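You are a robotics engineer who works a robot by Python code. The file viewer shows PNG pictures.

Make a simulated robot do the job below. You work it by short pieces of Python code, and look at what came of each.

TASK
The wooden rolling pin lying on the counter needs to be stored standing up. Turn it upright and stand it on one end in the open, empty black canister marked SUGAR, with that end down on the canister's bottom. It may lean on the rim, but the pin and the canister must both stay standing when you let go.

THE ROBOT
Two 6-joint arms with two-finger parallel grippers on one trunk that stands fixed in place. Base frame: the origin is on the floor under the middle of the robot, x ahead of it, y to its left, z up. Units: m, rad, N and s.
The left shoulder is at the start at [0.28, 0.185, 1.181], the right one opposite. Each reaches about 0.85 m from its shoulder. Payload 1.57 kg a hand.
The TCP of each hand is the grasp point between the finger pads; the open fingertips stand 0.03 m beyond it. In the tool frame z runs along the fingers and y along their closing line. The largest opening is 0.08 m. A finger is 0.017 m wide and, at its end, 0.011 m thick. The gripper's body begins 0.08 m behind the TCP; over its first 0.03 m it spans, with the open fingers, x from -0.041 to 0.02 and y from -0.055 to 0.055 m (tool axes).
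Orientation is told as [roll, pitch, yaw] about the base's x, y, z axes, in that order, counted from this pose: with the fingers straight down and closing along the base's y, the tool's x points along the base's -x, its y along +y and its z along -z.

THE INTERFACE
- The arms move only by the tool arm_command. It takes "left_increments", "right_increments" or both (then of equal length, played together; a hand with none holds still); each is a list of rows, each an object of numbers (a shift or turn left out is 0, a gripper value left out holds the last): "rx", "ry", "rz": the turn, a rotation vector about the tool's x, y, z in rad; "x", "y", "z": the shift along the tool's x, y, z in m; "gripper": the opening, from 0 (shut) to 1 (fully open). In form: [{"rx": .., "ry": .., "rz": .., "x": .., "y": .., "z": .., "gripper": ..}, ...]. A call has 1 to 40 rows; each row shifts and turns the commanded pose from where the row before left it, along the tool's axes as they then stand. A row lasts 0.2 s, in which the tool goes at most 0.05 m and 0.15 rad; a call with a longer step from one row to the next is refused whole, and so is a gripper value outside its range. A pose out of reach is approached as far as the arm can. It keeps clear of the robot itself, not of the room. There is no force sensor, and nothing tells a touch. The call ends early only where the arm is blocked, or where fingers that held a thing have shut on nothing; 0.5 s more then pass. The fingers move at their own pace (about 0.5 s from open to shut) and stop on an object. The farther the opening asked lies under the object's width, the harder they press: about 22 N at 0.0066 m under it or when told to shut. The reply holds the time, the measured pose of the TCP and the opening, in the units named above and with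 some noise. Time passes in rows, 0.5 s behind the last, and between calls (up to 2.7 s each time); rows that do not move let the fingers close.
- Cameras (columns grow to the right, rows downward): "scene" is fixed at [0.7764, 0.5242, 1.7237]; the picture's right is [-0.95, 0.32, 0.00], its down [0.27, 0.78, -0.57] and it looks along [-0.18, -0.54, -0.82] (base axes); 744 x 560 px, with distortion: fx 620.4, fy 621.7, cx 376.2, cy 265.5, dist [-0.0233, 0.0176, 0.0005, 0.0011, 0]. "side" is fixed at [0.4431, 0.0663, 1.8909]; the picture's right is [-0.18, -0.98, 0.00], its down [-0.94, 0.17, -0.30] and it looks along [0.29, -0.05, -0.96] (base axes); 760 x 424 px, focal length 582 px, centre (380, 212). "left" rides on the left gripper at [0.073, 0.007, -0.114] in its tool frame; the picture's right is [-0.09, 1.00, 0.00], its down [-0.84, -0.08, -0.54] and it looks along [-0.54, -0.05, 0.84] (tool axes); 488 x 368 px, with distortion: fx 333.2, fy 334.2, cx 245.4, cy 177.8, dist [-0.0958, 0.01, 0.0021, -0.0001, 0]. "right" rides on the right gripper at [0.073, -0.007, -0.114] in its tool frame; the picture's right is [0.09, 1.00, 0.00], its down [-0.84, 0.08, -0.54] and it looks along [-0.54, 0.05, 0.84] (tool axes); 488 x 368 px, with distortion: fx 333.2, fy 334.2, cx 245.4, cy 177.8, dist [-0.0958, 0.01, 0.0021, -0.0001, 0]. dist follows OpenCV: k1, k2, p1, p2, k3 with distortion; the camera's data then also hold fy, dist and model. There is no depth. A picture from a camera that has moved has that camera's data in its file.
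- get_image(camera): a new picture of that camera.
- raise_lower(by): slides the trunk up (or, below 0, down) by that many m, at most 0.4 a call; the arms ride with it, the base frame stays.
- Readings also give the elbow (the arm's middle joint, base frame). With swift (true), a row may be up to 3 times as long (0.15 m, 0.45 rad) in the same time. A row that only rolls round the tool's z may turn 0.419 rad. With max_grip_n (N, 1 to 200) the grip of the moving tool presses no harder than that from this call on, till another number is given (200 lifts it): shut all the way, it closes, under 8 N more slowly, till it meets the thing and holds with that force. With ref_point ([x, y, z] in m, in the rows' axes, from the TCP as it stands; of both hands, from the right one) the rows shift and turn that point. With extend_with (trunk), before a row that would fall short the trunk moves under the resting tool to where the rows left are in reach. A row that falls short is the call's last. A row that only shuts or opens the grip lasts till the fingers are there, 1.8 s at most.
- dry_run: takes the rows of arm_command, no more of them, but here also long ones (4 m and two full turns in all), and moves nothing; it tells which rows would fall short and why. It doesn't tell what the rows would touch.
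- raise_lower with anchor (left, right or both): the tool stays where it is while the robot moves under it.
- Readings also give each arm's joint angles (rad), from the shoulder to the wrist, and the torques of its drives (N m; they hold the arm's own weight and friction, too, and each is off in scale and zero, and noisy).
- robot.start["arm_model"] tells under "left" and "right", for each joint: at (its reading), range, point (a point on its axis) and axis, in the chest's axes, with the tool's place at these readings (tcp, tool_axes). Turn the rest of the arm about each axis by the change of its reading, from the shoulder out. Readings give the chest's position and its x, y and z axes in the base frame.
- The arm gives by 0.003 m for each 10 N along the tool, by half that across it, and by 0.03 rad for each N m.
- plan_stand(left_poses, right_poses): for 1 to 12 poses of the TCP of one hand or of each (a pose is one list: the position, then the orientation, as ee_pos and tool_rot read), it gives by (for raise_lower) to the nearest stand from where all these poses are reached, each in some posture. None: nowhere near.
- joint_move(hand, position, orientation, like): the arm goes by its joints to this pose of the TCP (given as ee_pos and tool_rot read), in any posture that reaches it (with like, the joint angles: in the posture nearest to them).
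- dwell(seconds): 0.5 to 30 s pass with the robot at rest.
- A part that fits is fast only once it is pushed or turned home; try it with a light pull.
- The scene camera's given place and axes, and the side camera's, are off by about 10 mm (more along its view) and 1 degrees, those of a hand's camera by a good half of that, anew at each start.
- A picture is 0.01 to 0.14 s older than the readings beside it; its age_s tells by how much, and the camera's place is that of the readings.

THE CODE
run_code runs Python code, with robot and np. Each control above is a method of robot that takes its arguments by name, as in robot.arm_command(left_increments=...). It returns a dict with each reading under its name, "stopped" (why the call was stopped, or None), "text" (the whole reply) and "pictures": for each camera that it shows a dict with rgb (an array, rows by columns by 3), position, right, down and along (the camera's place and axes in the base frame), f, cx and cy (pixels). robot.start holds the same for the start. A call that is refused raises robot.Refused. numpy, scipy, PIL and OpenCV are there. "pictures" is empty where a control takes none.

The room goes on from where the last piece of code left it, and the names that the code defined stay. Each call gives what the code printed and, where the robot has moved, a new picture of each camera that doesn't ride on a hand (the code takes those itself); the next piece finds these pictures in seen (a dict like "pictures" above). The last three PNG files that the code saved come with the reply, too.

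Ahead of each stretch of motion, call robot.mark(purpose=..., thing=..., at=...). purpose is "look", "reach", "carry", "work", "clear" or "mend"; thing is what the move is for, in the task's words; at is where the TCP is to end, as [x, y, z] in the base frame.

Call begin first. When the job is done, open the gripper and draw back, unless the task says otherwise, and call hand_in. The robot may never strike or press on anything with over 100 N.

Request:
begin()

```text
The code runs in /workdir/runs/start0.
clock: 0.0
left_ee_pos: [0.5277, 0.3049, 1.2813]
left_tool_rot: [0.002, 0.0, 0.0]
left_opening: 0.08
left_joint angles: [0.45, -0.164, 0.0, 1.873, 0.0, 1.433, -0.45]
left_joint torques: [0.02, -4.83, 0.11, -5.54, -0.05, 0.02, -0.02]
left_elbow: [0.261, 0.1769, 1.509]
right_ee_pos: [0.5796, -0.187, 1.2014]
right_tool_rot: [-0.001, 0.0, 0.001]
right_opening: 0.08
right_joint angles: [0.009, -0.052, 0.0, 2.039, 0.0, 1.155, -0.007]
right_joint torques: [-0.06, -6.1, 0.27, -4.93, 0.0, -0.02, 0.02]
right_elbow: [0.2974, -0.1869, 1.5113]
trunk travel left (down, up): [-0.776, 0.214]
chest position: [0.2801, -0.0008, 1.1815]
chest axes: [[1.0, -0.0002, -0.0001], [0.0002, 1.0, 0.0], [0.0001, 0.0, 1.0]]
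at 0 s; pictures: scene, side
```

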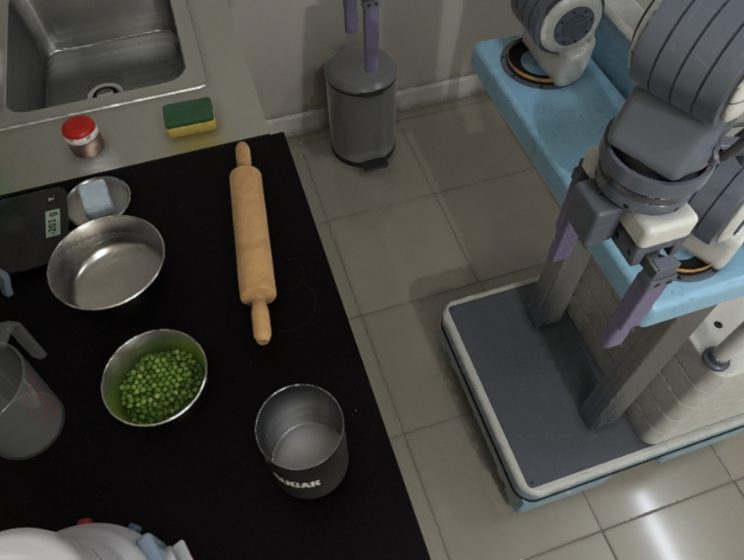

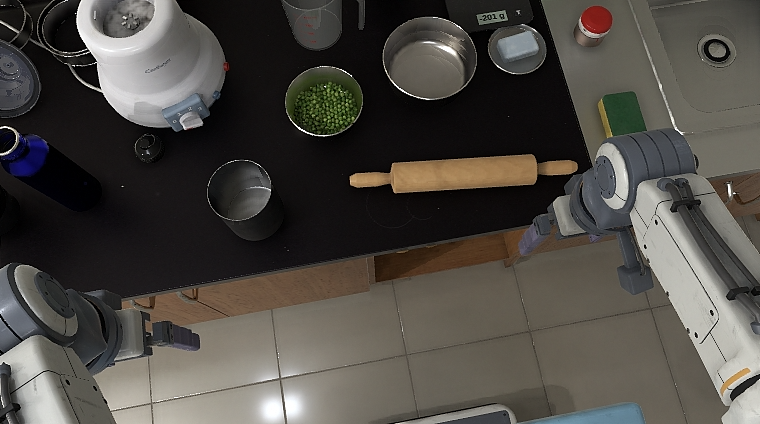

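```python
import cv2, json
from PIL import Image
print(robot.start.keys())
print(robot.start['arm_model'])
pics={}
for c in ['scene','side','left','right']:
    r=robot.get_image(camera=c)
    p=r['pictures'][c]; pics[c]=p
    print(c,{k:v for k,v in p.items() if k!='rgb'})
Image.fromarray(pics['scene']['rgb']).resize((1488,1120),Image.LANCZOS).save('a.png')
Image.fromarray(pics['side']['rgb']).resize((1520,848),Image.LANCZOS).save('b.png')
Image.fromarray(np.hstack([pics['left']['rgb'],pics['right']['rgb']])).resize((1952,736),Image.LANCZOS).save('c.png')
```

```text
dict_keys(['stopped', 'text', 'clock', 'left_ee_pos', 'left_tool_rot', 'left_opening', 'left_joint angles', 'left_joint torques', 'left_elbow', 'right_ee_pos', 'right_tool_rot', 'right_opening', 'right_joint angles', 'right_joint torques', 'right_elbow', 'trunk travel left (down, up)', 'chest position', 'chest axes', 'pictures', 'arm_model'])
{'left': {'at': [0.45082, -0.16406, 0.0, 1.87326, -0.00017, 1.43257, -0.45099], 'range': [[-1.95477, 1.95477], [-0.31416, 2.70526], [0.0, 0.0], [0.03491, 2.56563], [-2.86234, 2.86234], [-2.00713, 2.00713], [-3.00197, 3.00197]], 'point': [[-0.0001, 0.185, -0.0999], [-0.0001, 0.185, 0.0001], [-0.0146, 0.178, 0.0974], [-0.0169, 0.1769, 0.3301], [0.0706, 0.2192, 0.3524], [0.2473, 0.3047, 0.3251], [0.2473, 0.3047, 0.2551]], 'axis': [[-0.0001, 0.0, 1.0], [-0.4357, 0.9001, 0.0], [0.0, 0.0, 0.0], [-0.4357, 0.9001, 0.0], [-0.8915, -0.4315, 0.1378], [-0.4357, 0.9001, 0.0001], [0.0, -0.0001, 1.0]], 'slides': [False, False, False, False, False, False, False], 'tcp': [0.2473, 0.3047, 0.1001], 'tool_axes': [[-1.0, 0.0002, 0.0], [0.0002, 1.0, 0.0001], [0.0, 0.0001, -1.0]]}, 'right': {'at': [0.00785, -0.05219, 0.0, 2.03767, 0.0, 1.15593, -0.00768], 'range': [[-1.95477, 1.95477], [-0.31416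, 2.70526], [0.0, 0.0], [0.03491, 2.56563], [-2.86234, 2.86234], [-2.00713, 2.00713], [-3.00197, 3.00197]], 'point': [[-0.0001, -0.185, -0.0999], [-0.0001, -0.185, 0.0001], [-0.0052, -0.185, 0.0986], [0.0182, -0.1852, 0.3301], [0.1179, -0.1859, 0.325], [0.2992, -0.1874, 0.2452], [0.2992, -0.1874, 0.1752]], 'axis': [[0.0001, 0.0, -1.0], [0.0079, 1.0, 0.0], [0.0, 0.0, 0.0], [0.0079, 1.0, 0.0], [0.9152, -0.0072, -0.4029], [0.0079, 1.0, 0.0], [0.0002, 0.0, -1.0]], 'slides': [False, False, False, False, False, False, False], 'tcp': [0.2992, -0.1874, 0.0202], 'tool_axes': [[-1.0, 0.0002, -0.0002], [0.0002, 1.0, 0.0], [0.0002, 0.0, -1.0]]}}
scene {'position': array([0.7764, 0.5242, 1.7237]), 'right': array([-0.9463,  0.3233,  0.    ]), 'down': array([ 0.2652,  0.7762, -0.572 ]), 'along': array([-0.1849, -0.5413, -0.8203]), 'f': 620.4, 'cx': 376.2, 'cy': 265.5, 'fy': 621.7, 'dist': array([-0.0233,  0.0176,  0.0005,  0.0011,  0.    ]), 'model': 'radial', 'age_s': 0.124}
side {'position': array([0.4431, 0.0663, 1.8909]), 'right': array([-0.1768, -0.9843,  0.    ]), 'down': array([-0.9401,  0.1688, -0.2962]), 'along': array([ 0.2916, -0.0524, -0.9551]), 'f': 582.5, 'cx': 380.0, 'cy': 212.0, 'age_s': 0.134}
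left {'position': array([0.4534, 0.3105, 1.3965]), 'right': array([0.0923, 0.9957, 0.0015]), 'down': array([ 0.8369, -0.0784,  0.5418]), 'along': array([ 0.5396, -0.0487, -0.8405]), 'f': 333.2, 'cx': 245.4, 'cy': 177.8, 'fy': 334.2, 'dist': array([-0.0958,  0.01  ,  0.0021, -0.0001,  0.    ]), 'model': 'radial', 'age_s': 0.122}
right {'position': array([ 0.5068, -0.1959,  1.3158]), 'right': array([-9.160e-02,  9.958e-01, -5.000e-04]), 'down': array([0.8361, 0.0771, 0.5431]), 'along': array([ 0.5408,  0.0494, -0.8397]), 'f': 333.2, 'cx': 245.4, 'cy': 177.8, 'fy': 334.2, 'dist': array([-0.0958,  0.01  ,  0.0021, -0.0001,  0.    ]), 'model': 'radial', 'age_s': 0.112}
at 0 s; pictures: a.png, b.png, c.png
```

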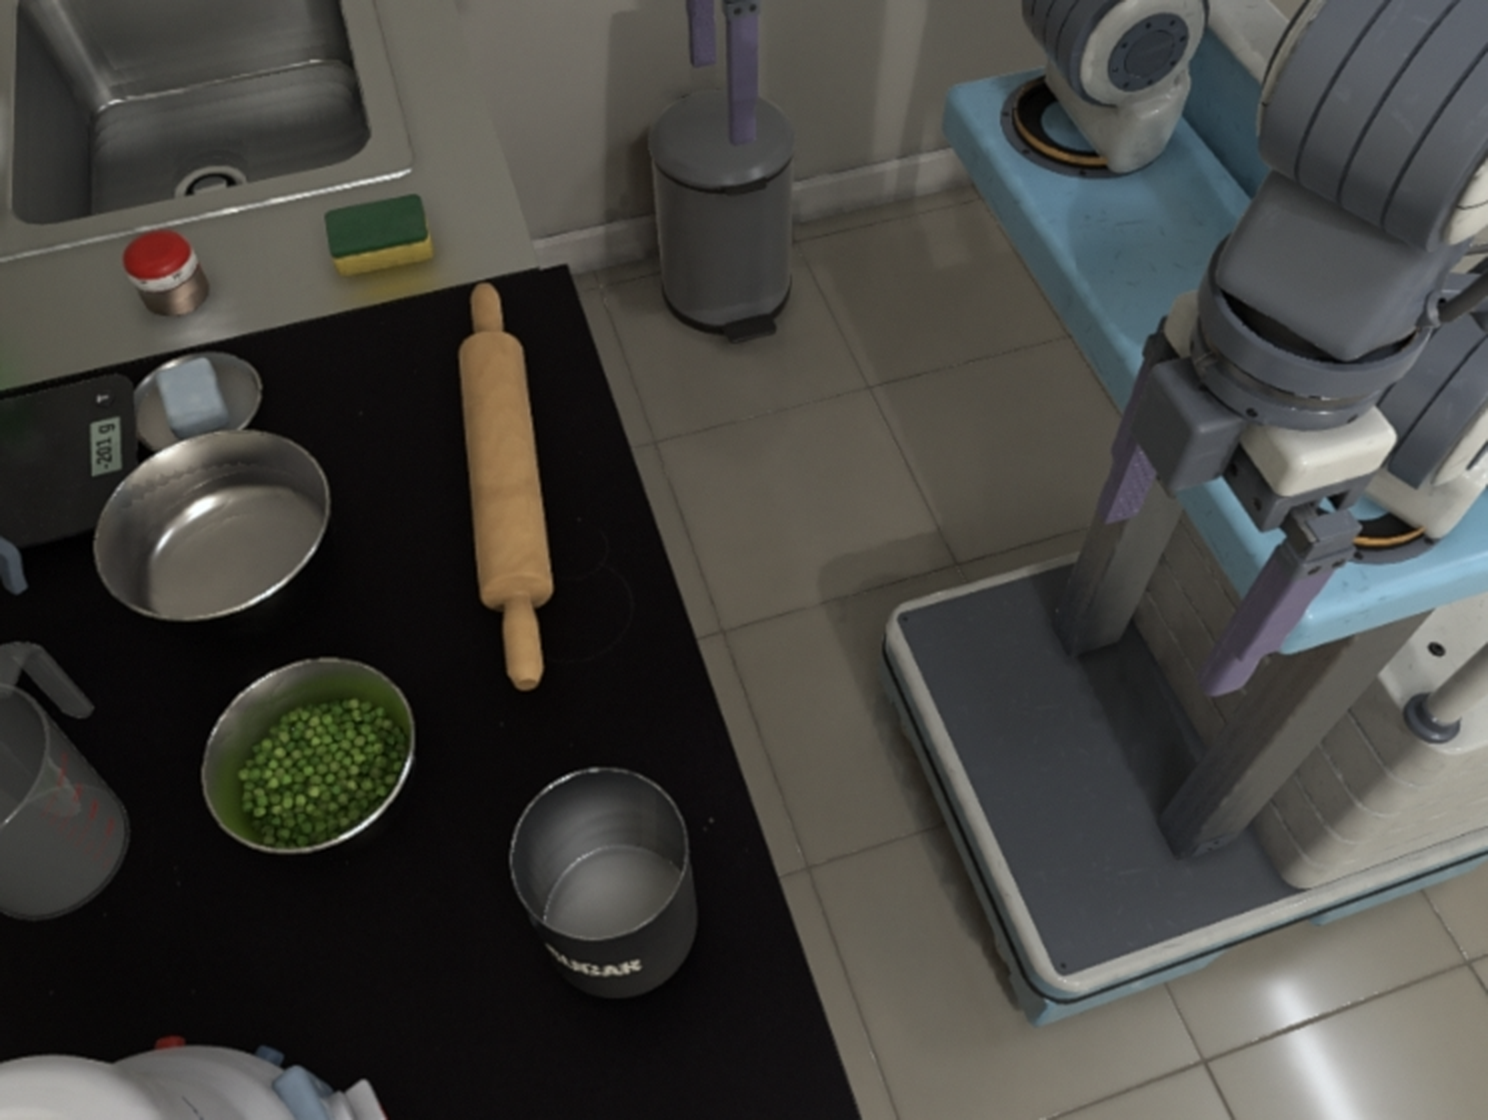

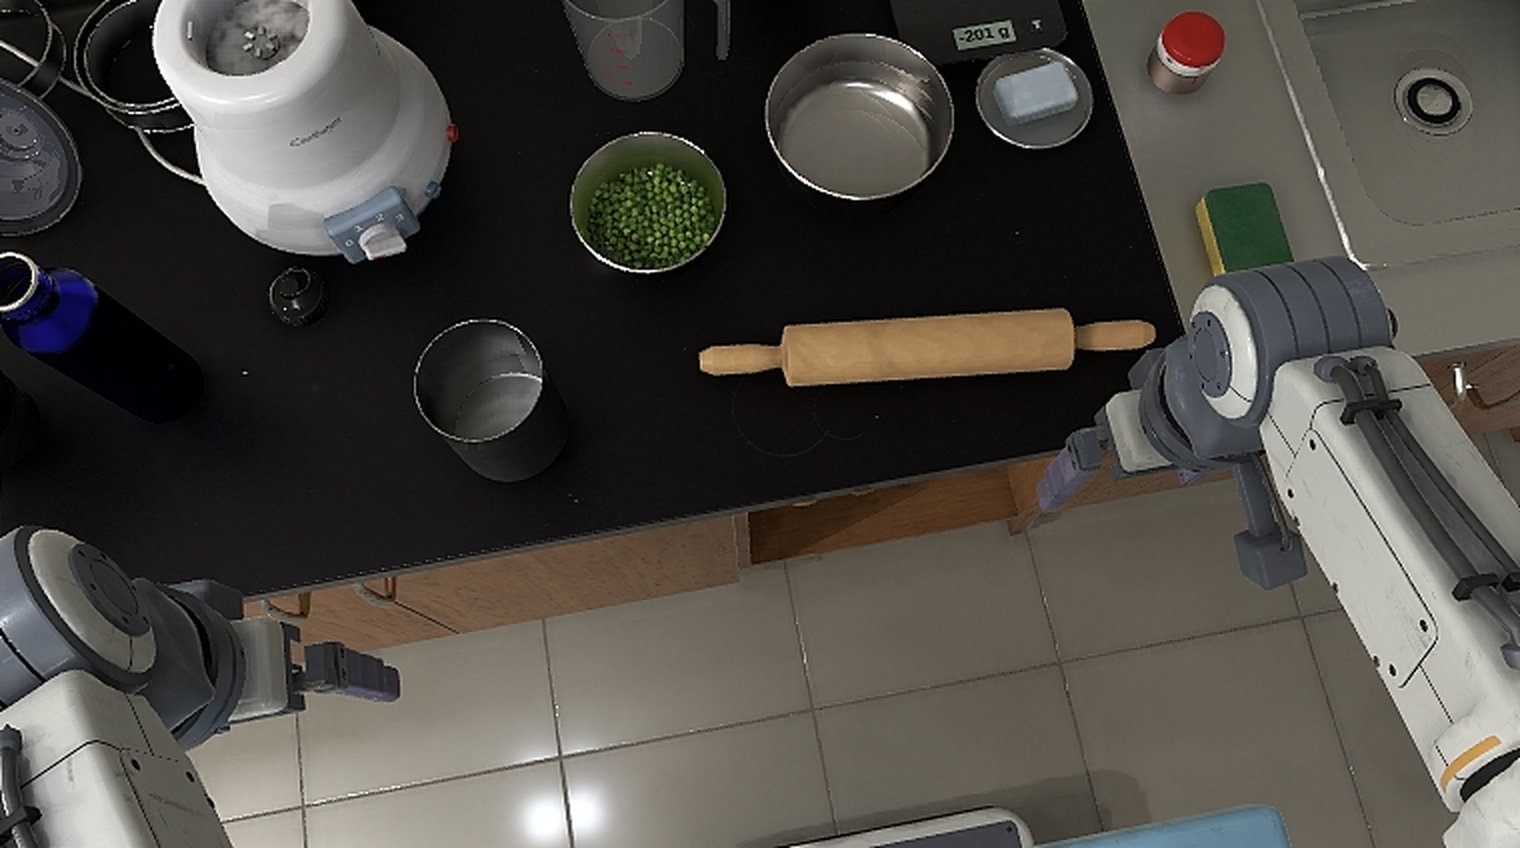

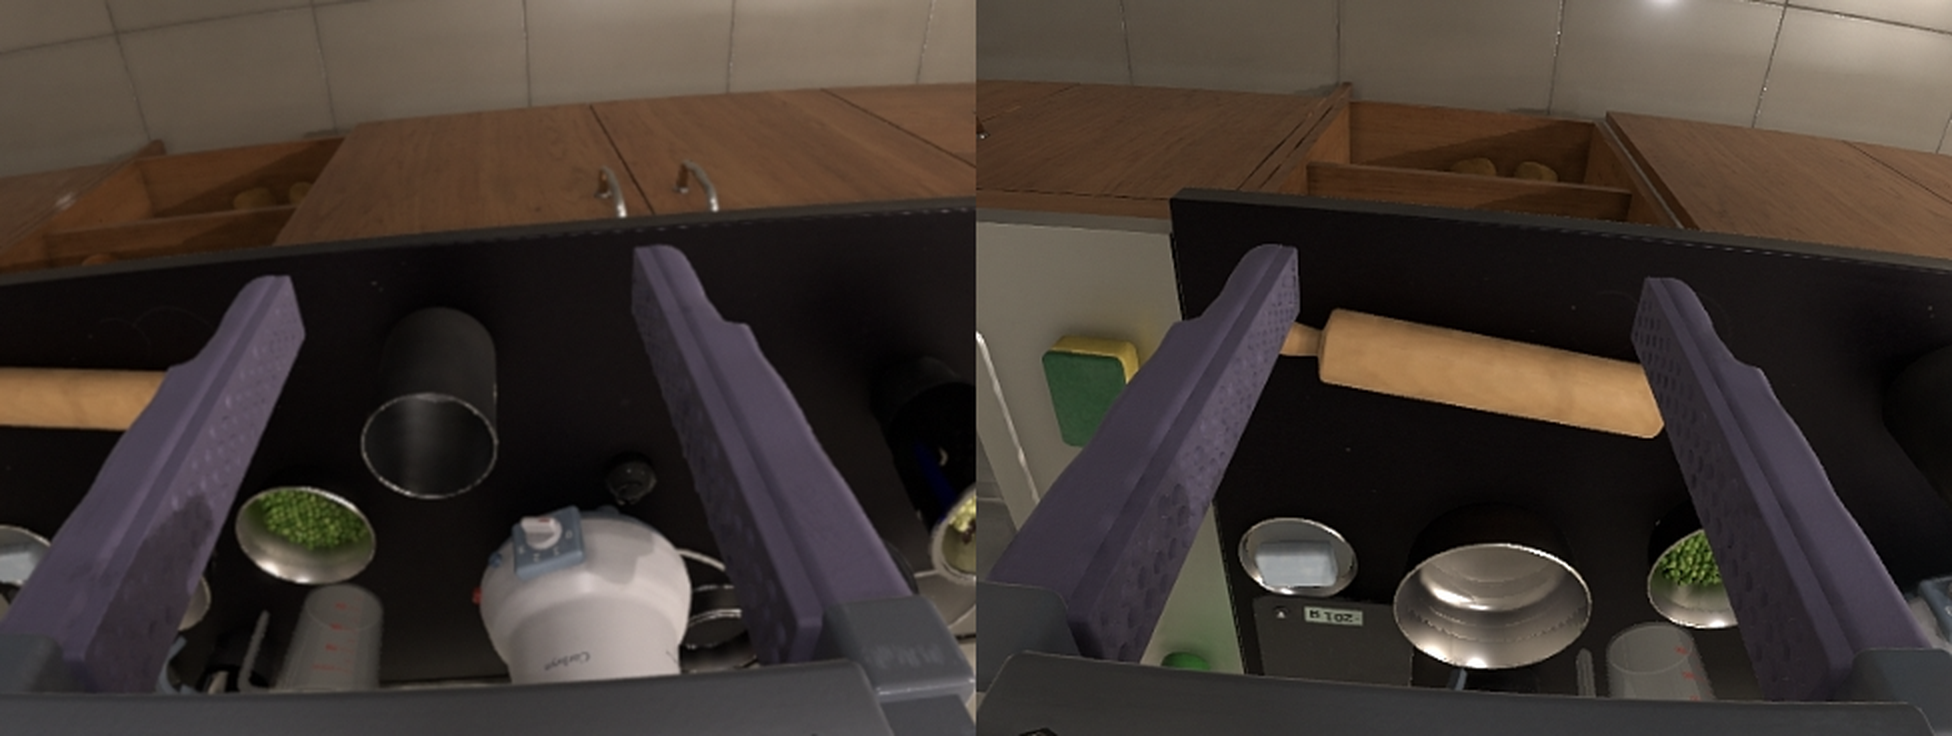

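```python
from scipy.spatial.transform import Rotation as Rot
from scipy.optimize import least_squares
def K(p): return np.array([[p['f'],0,p['cx']],[0,p.get('fy',p['f']),p['cy']],[0,0,1.]])
def Rc(p):
    M=np.array([p['right'],p['down'],p['along']]); u,s,vt=np.linalg.svd(M); return u@vt
def D(p): return np.array(p.get('dist',np.zeros(5)),float)
def ray(p,uv):
    n=cv2.undistortPoints(np.array([[uv]],float),K(p),D(p))[0,0]
    d=Rc(p).T@np.array([n[0],n[1],1]); return np.array(p['position']),d/np.linalg.norm(d)
def proj(p,X):
    X=np.atleast_2d(np.array(X,float)); Y=(X-p['position'])@Rc(p).T
    return cv2.projectPoints(Y,np.zeros(3),np.zeros(3),K(p),D(p))[0][:,0]
def tri(*obs):
    A=np.zeros((3,3));b=np.zeros(3);rs=[]
    for p,uv in obs:
        o,d=ray(p,uv);M=np.eye(3)-np.outer(d,d);A+=M;b+=M@o;rs.append((o,M))
    X=np.linalg.solve(A,b);return X.round(4),[round(float(np.linalg.norm(M@(X-o))),4) for o,M in rs]
def onz(p,uv,z):
    o,d=ray(p,uv);return o+d*(z-o[2])/d[2]
def crop(p,x0,y0,x1,y1,s=6,gam=1.0,grid=10):
    im=p['rgb'][y0:y1,x0:x1]
    im=(255*(im/255.)**gam).astype(np.uint8)
    im=cv2.resize(im,None,fx=s,fy=s,interpolation=cv2.INTER_CUBIC).copy()
    for x in range((x0//grid+1)*grid,x1,grid):
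        X=int((x-x0+.5)*s);cv2.line(im,(X,0),(X,8),(255,255,0),1)
        if x%(2*grid)==0: cv2.putText(im,str(x),(X-12,20),0,.4,(255,255,0),1)
    for y in range((y0//grid+1)*grid,y1,grid):
        Y=int((y-y0+.5)*s);cv2.line(im,(0,Y),(8,Y),(255,255,0),1)
        if y%(2*grid)==0: cv2.putText(im,str(y),(10,Y+4),0,.4,(255,255,0),1)
    return im
sc,sd,pl,pr=[pics[c] for c in ['scene','side','left','right']]
print('near tip',tri((sc,(263,341)),(sd,(350,180))))
print('far tip',tri((sc,(242,144)),(sd,(577,166))))
print('rim c',tri((sc,(300,427)),(sd,(239,190)),(pl,(215,222))))
print('peas rim',tri((sc,(154,377)),(sd,(324,101)),(pl,(153,267))))
print('bowl rim',tri((sc,(106,263)),(sd,(430,58)),(pr,(258,303))))
print('counter corner',tri((sc,(283.5,132)),(pr,(97.5,99))))
Image.fromarray(crop(sc,235,365,375,510,7,0.55)).save('a.png')
Image.fromarray(crop(sd,190,145,305,255,8,0.55)).save('b.png')
Image.fromarray(crop(pl,165,140,270,260,8,0.55)).save('c.png')
```

```text
near tip (array([0.8015, 0.0591, 0.9157]), [0.0082, 0.0082])
far tip (array([ 0.7486, -0.3371,  0.9333]), [0.0098, 0.0098])
rim c (array([0.7828, 0.2367, 1.0037]), [0.008, 0.0077, 0.0032])
peas rim (array([0.9556, 0.0765, 0.9298]), [0.0046, 0.008, 0.0041])
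bowl rim (array([ 0.998 , -0.1273,  0.9518]), [0.0062, 0.0063, 0.0016])
counter corner (array([ 0.6622, -0.3702,  0.9056]), [0.0057, 0.0057])
at 0 s; pictures: a.png, b.png, c.png
```

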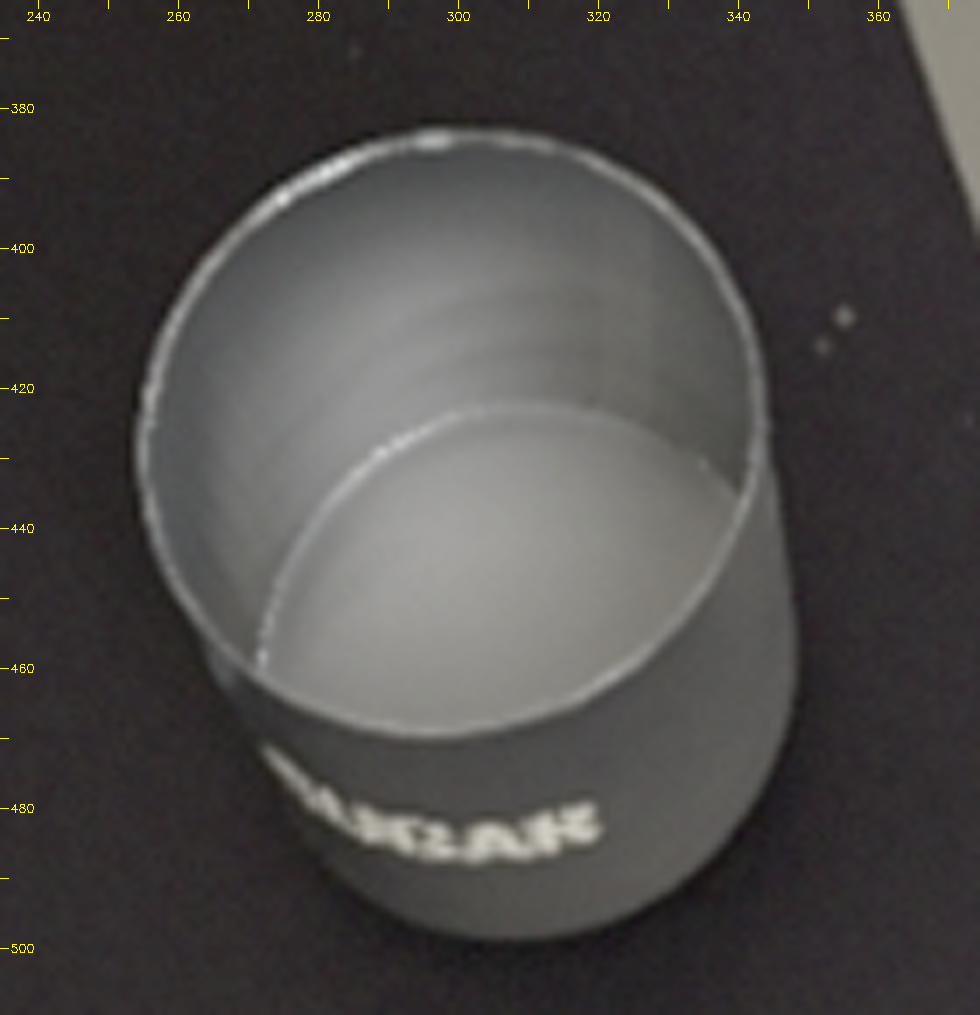

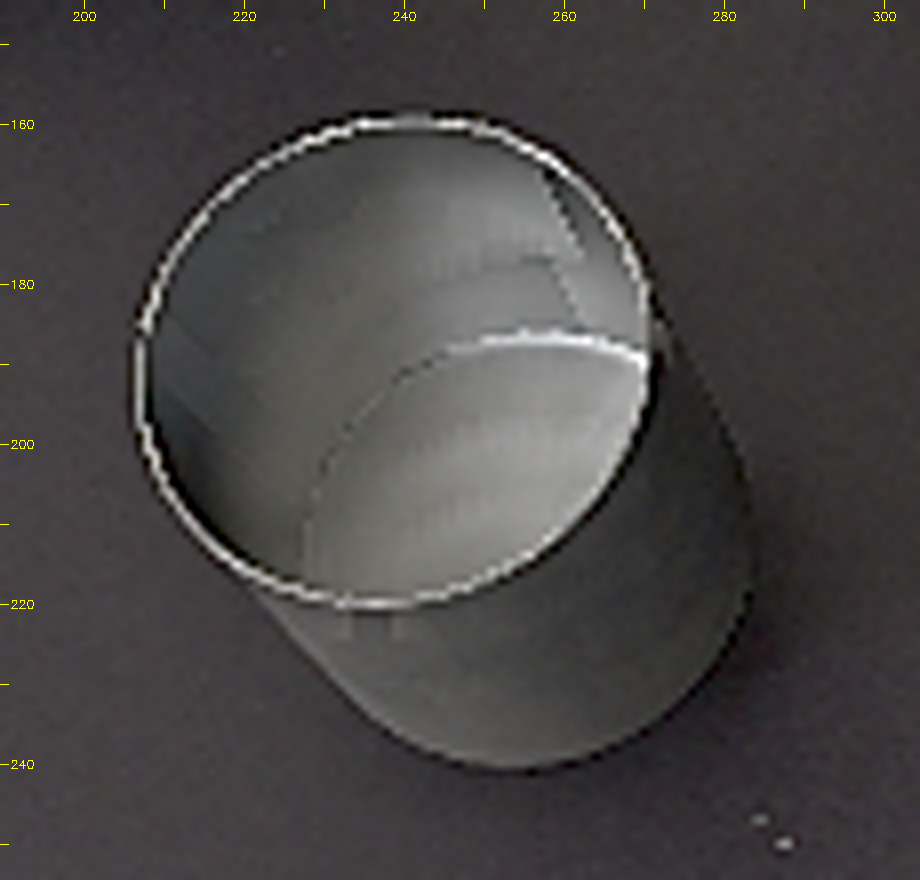

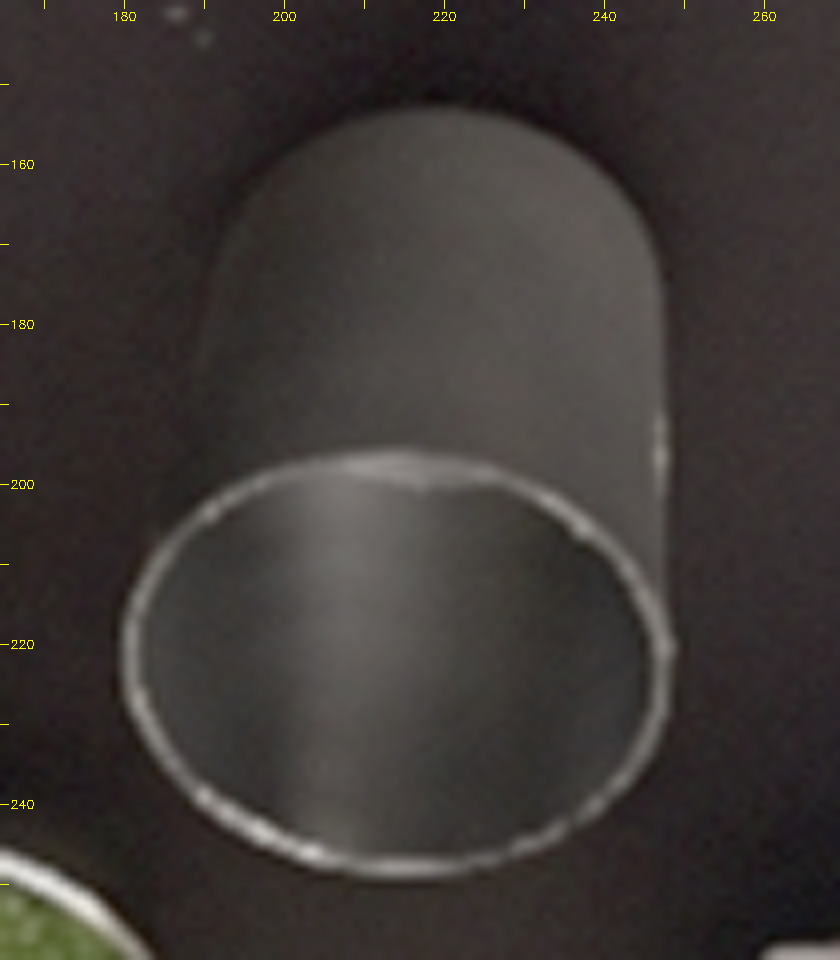

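```python
def avg(c,n=6):
    ps=[robot.get_image(camera=c)['pictures'][c] for _ in range(n)]
    p=dict(ps[0]); p['rgb']=np.mean([q['rgb'].astype(float) for q in ps],0).round().astype(np.uint8)
    for k in ['position','right','down','along']: p[k]=np.mean([q[k] for q in ps],0)
    return p
sc,sd,pl,pr=[avg(c) for c in ['scene','side','left','right']]
Image.fromarray(crop(sc,20,80,340,380,4,0.55)).save('a.png')
Image.fromarray(crop(sd,330,0,670,270,4,0.55)).save('b.png')
Image.fromarray(crop(pr,20,70,400,350,4,0.55)).save('c.png')
```

```text
at 0 s; pictures: a.png, b.png, c.png
```

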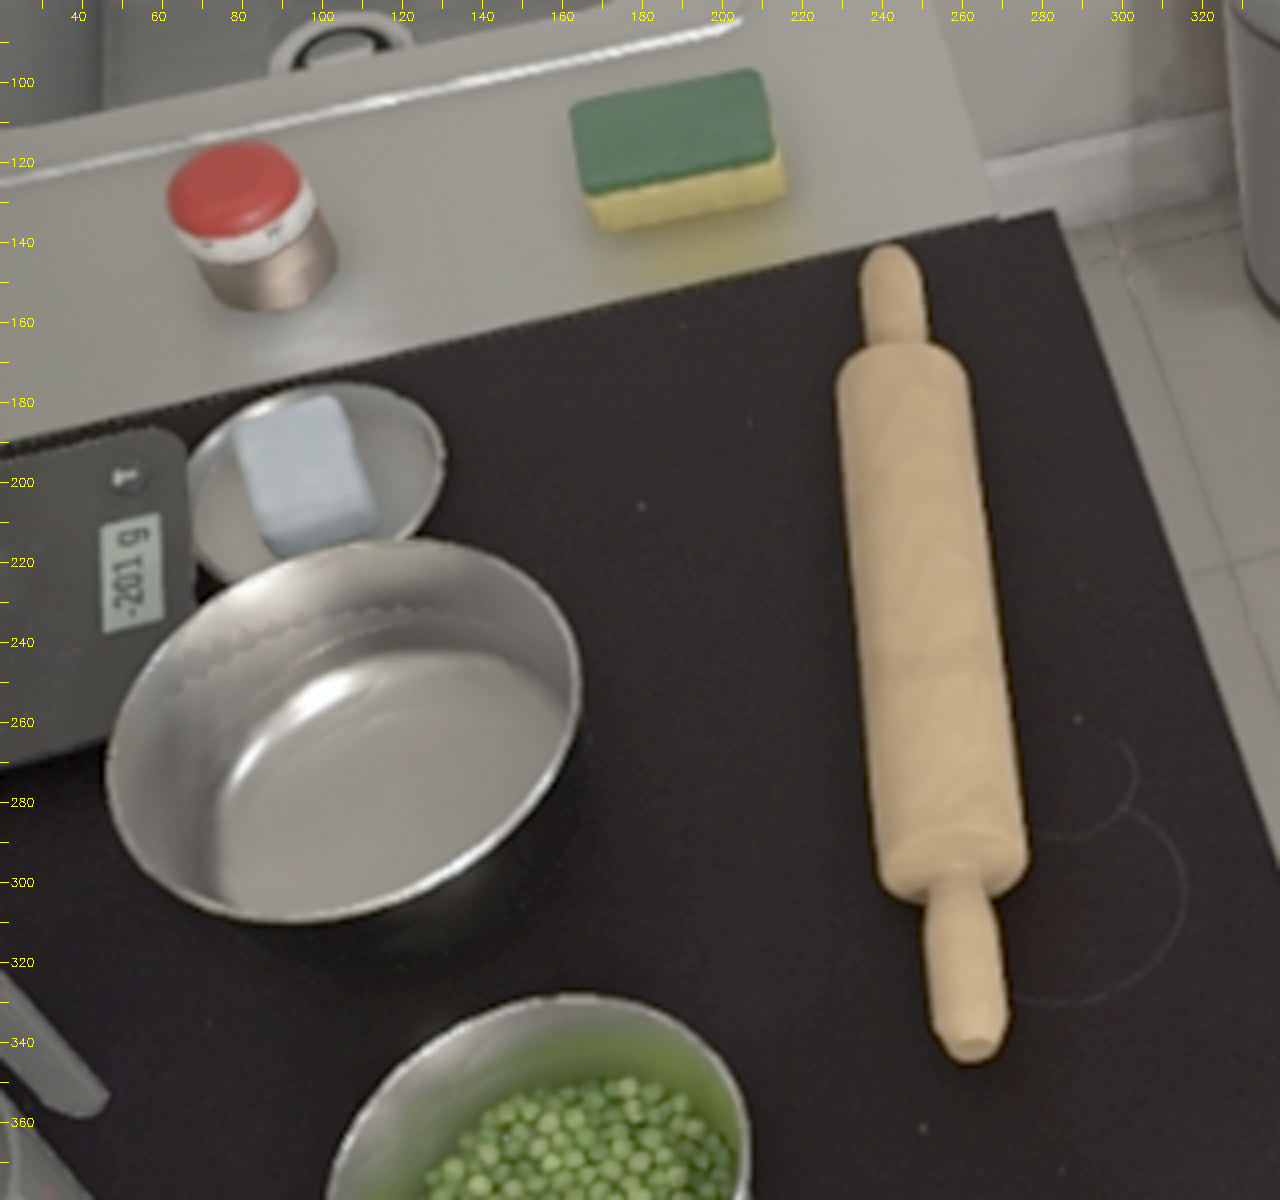

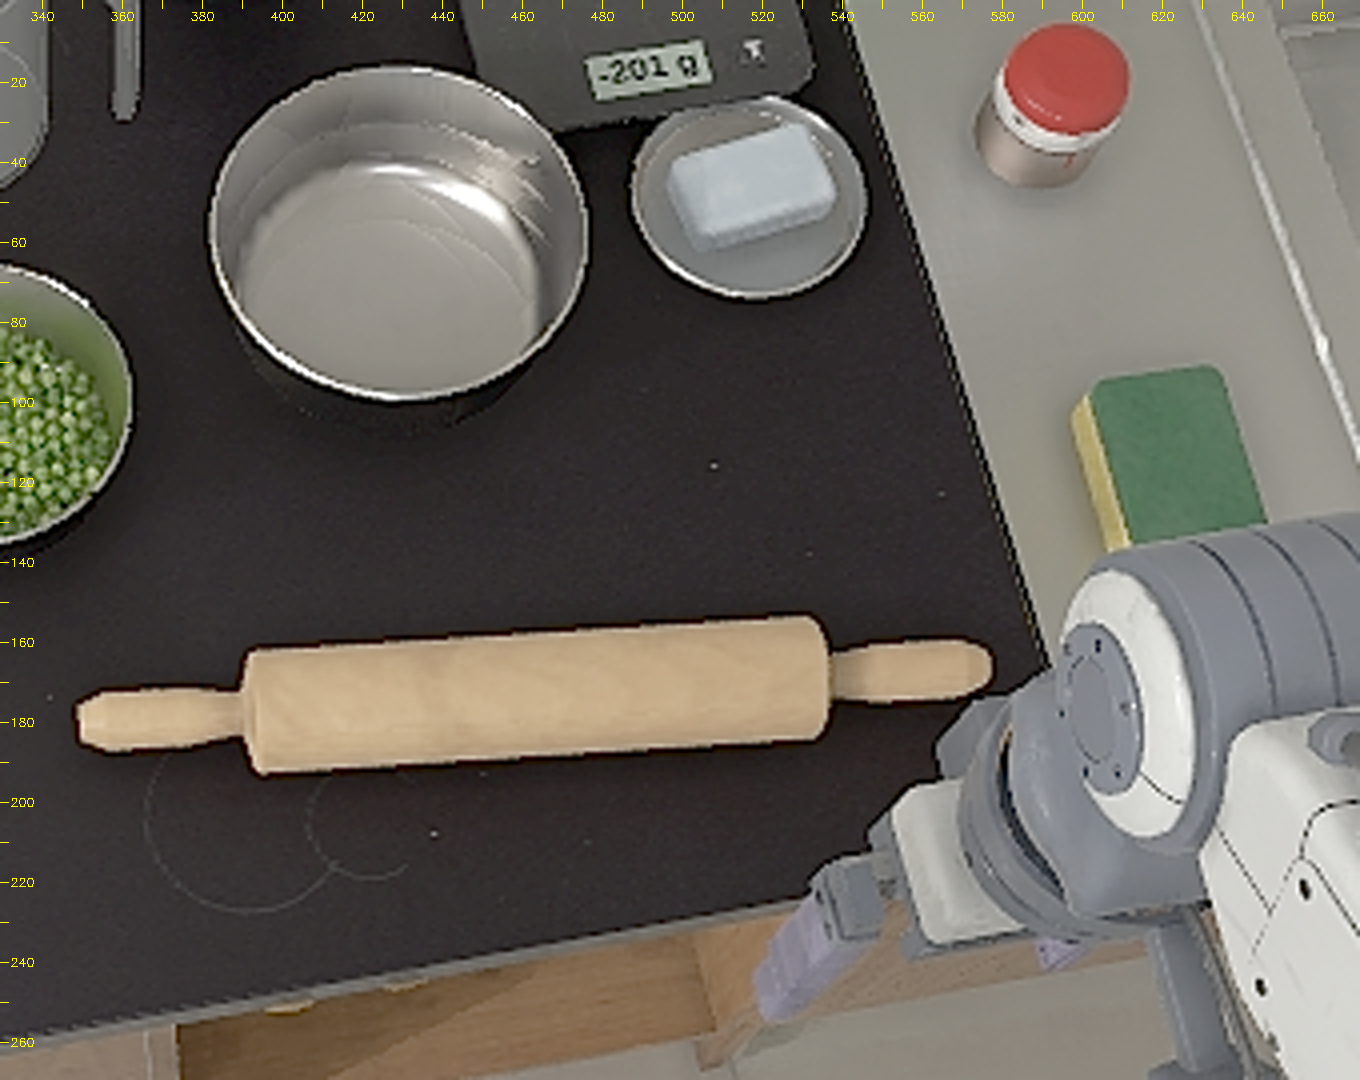

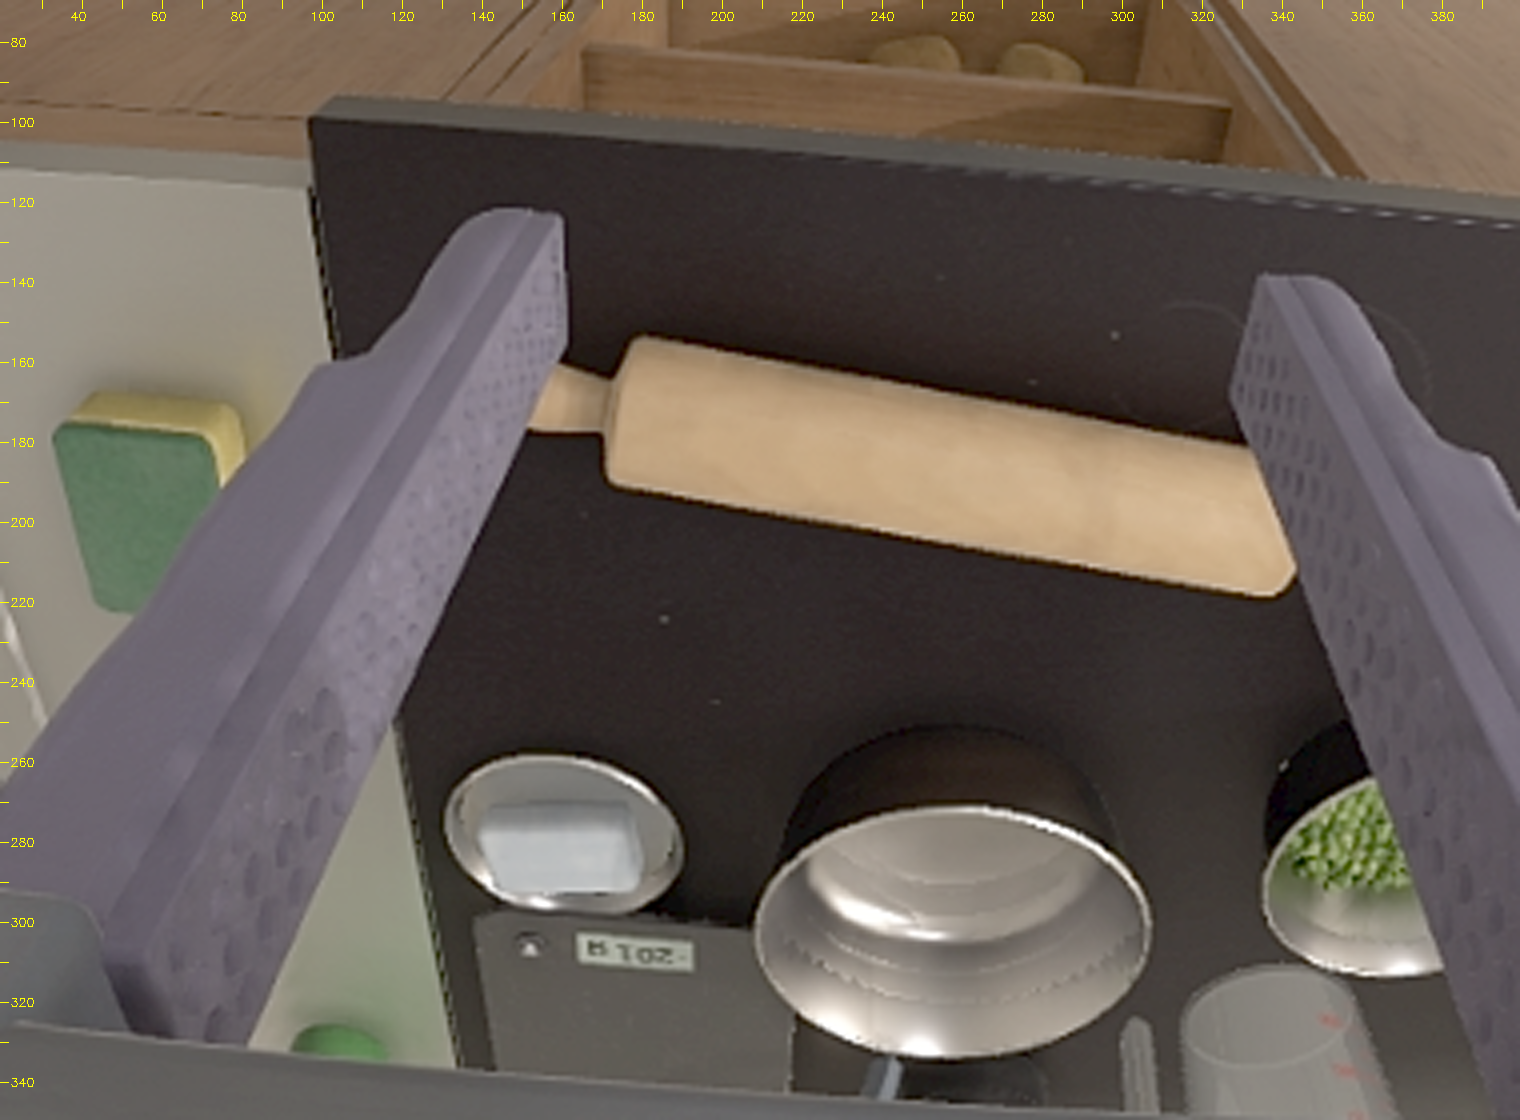

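```python
R0=np.diag([-1.,1,-1])
def Rtool(rpy): return Rot.from_euler('xyz',rpy).as_matrix()@R0
def rpy_of(R): return Rot.from_matrix(R@R0.T).as_euler('xyz')
st=robot.start
def mark_on(im,pts,x0,y0,s,col=(0,255,0),r=3):
    for u,v in pts: cv2.circle(im,(int((u-x0+.5)*s),int((v-y0+.5)*s)),r,col,1)
    return im
def tips(h):
    R=Rtool(st[h+'_tool_rot']);P=np.array(st[h+'_ee_pos'])
    return np.array([P+R@np.array([x,y,.03]) for y in(-.051,-.04,.04,.051) for x in(-.0085,.0085)])
a=mark_on(crop(sc,330,0,400,85,8,.7),proj(sc,tips('right')),330,0,8)
b=mark_on(crop(sc,540,225,660,360,5,.7),proj(sc,tips('left')),540,225,5)
Image.fromarray(np.hstack([a[:675],b])).save('a.png')
a=mark_on(crop(sd,505,205,615,270,8,.7),proj(sd,tips('right')),505,205,8)
b=mark_on(crop(sd,120,305,215,370,8,.7),proj(sd,tips('left')),120,305,8)
Image.fromarray(np.hstack([a,b])).save('b.png')
a=mark_on(crop(pr,110,105,380,190,5,.7),proj(pr,tips('right')),110,105,5)
b=mark_on(crop(pl,110,105,380,190,5,.7),proj(pl,tips('left')),110,105,5)
Image.fromarray(np.vstack([a,b])).save('c.png')
```

```text
at 0 s; pictures: a.png, b.png, c.png
```

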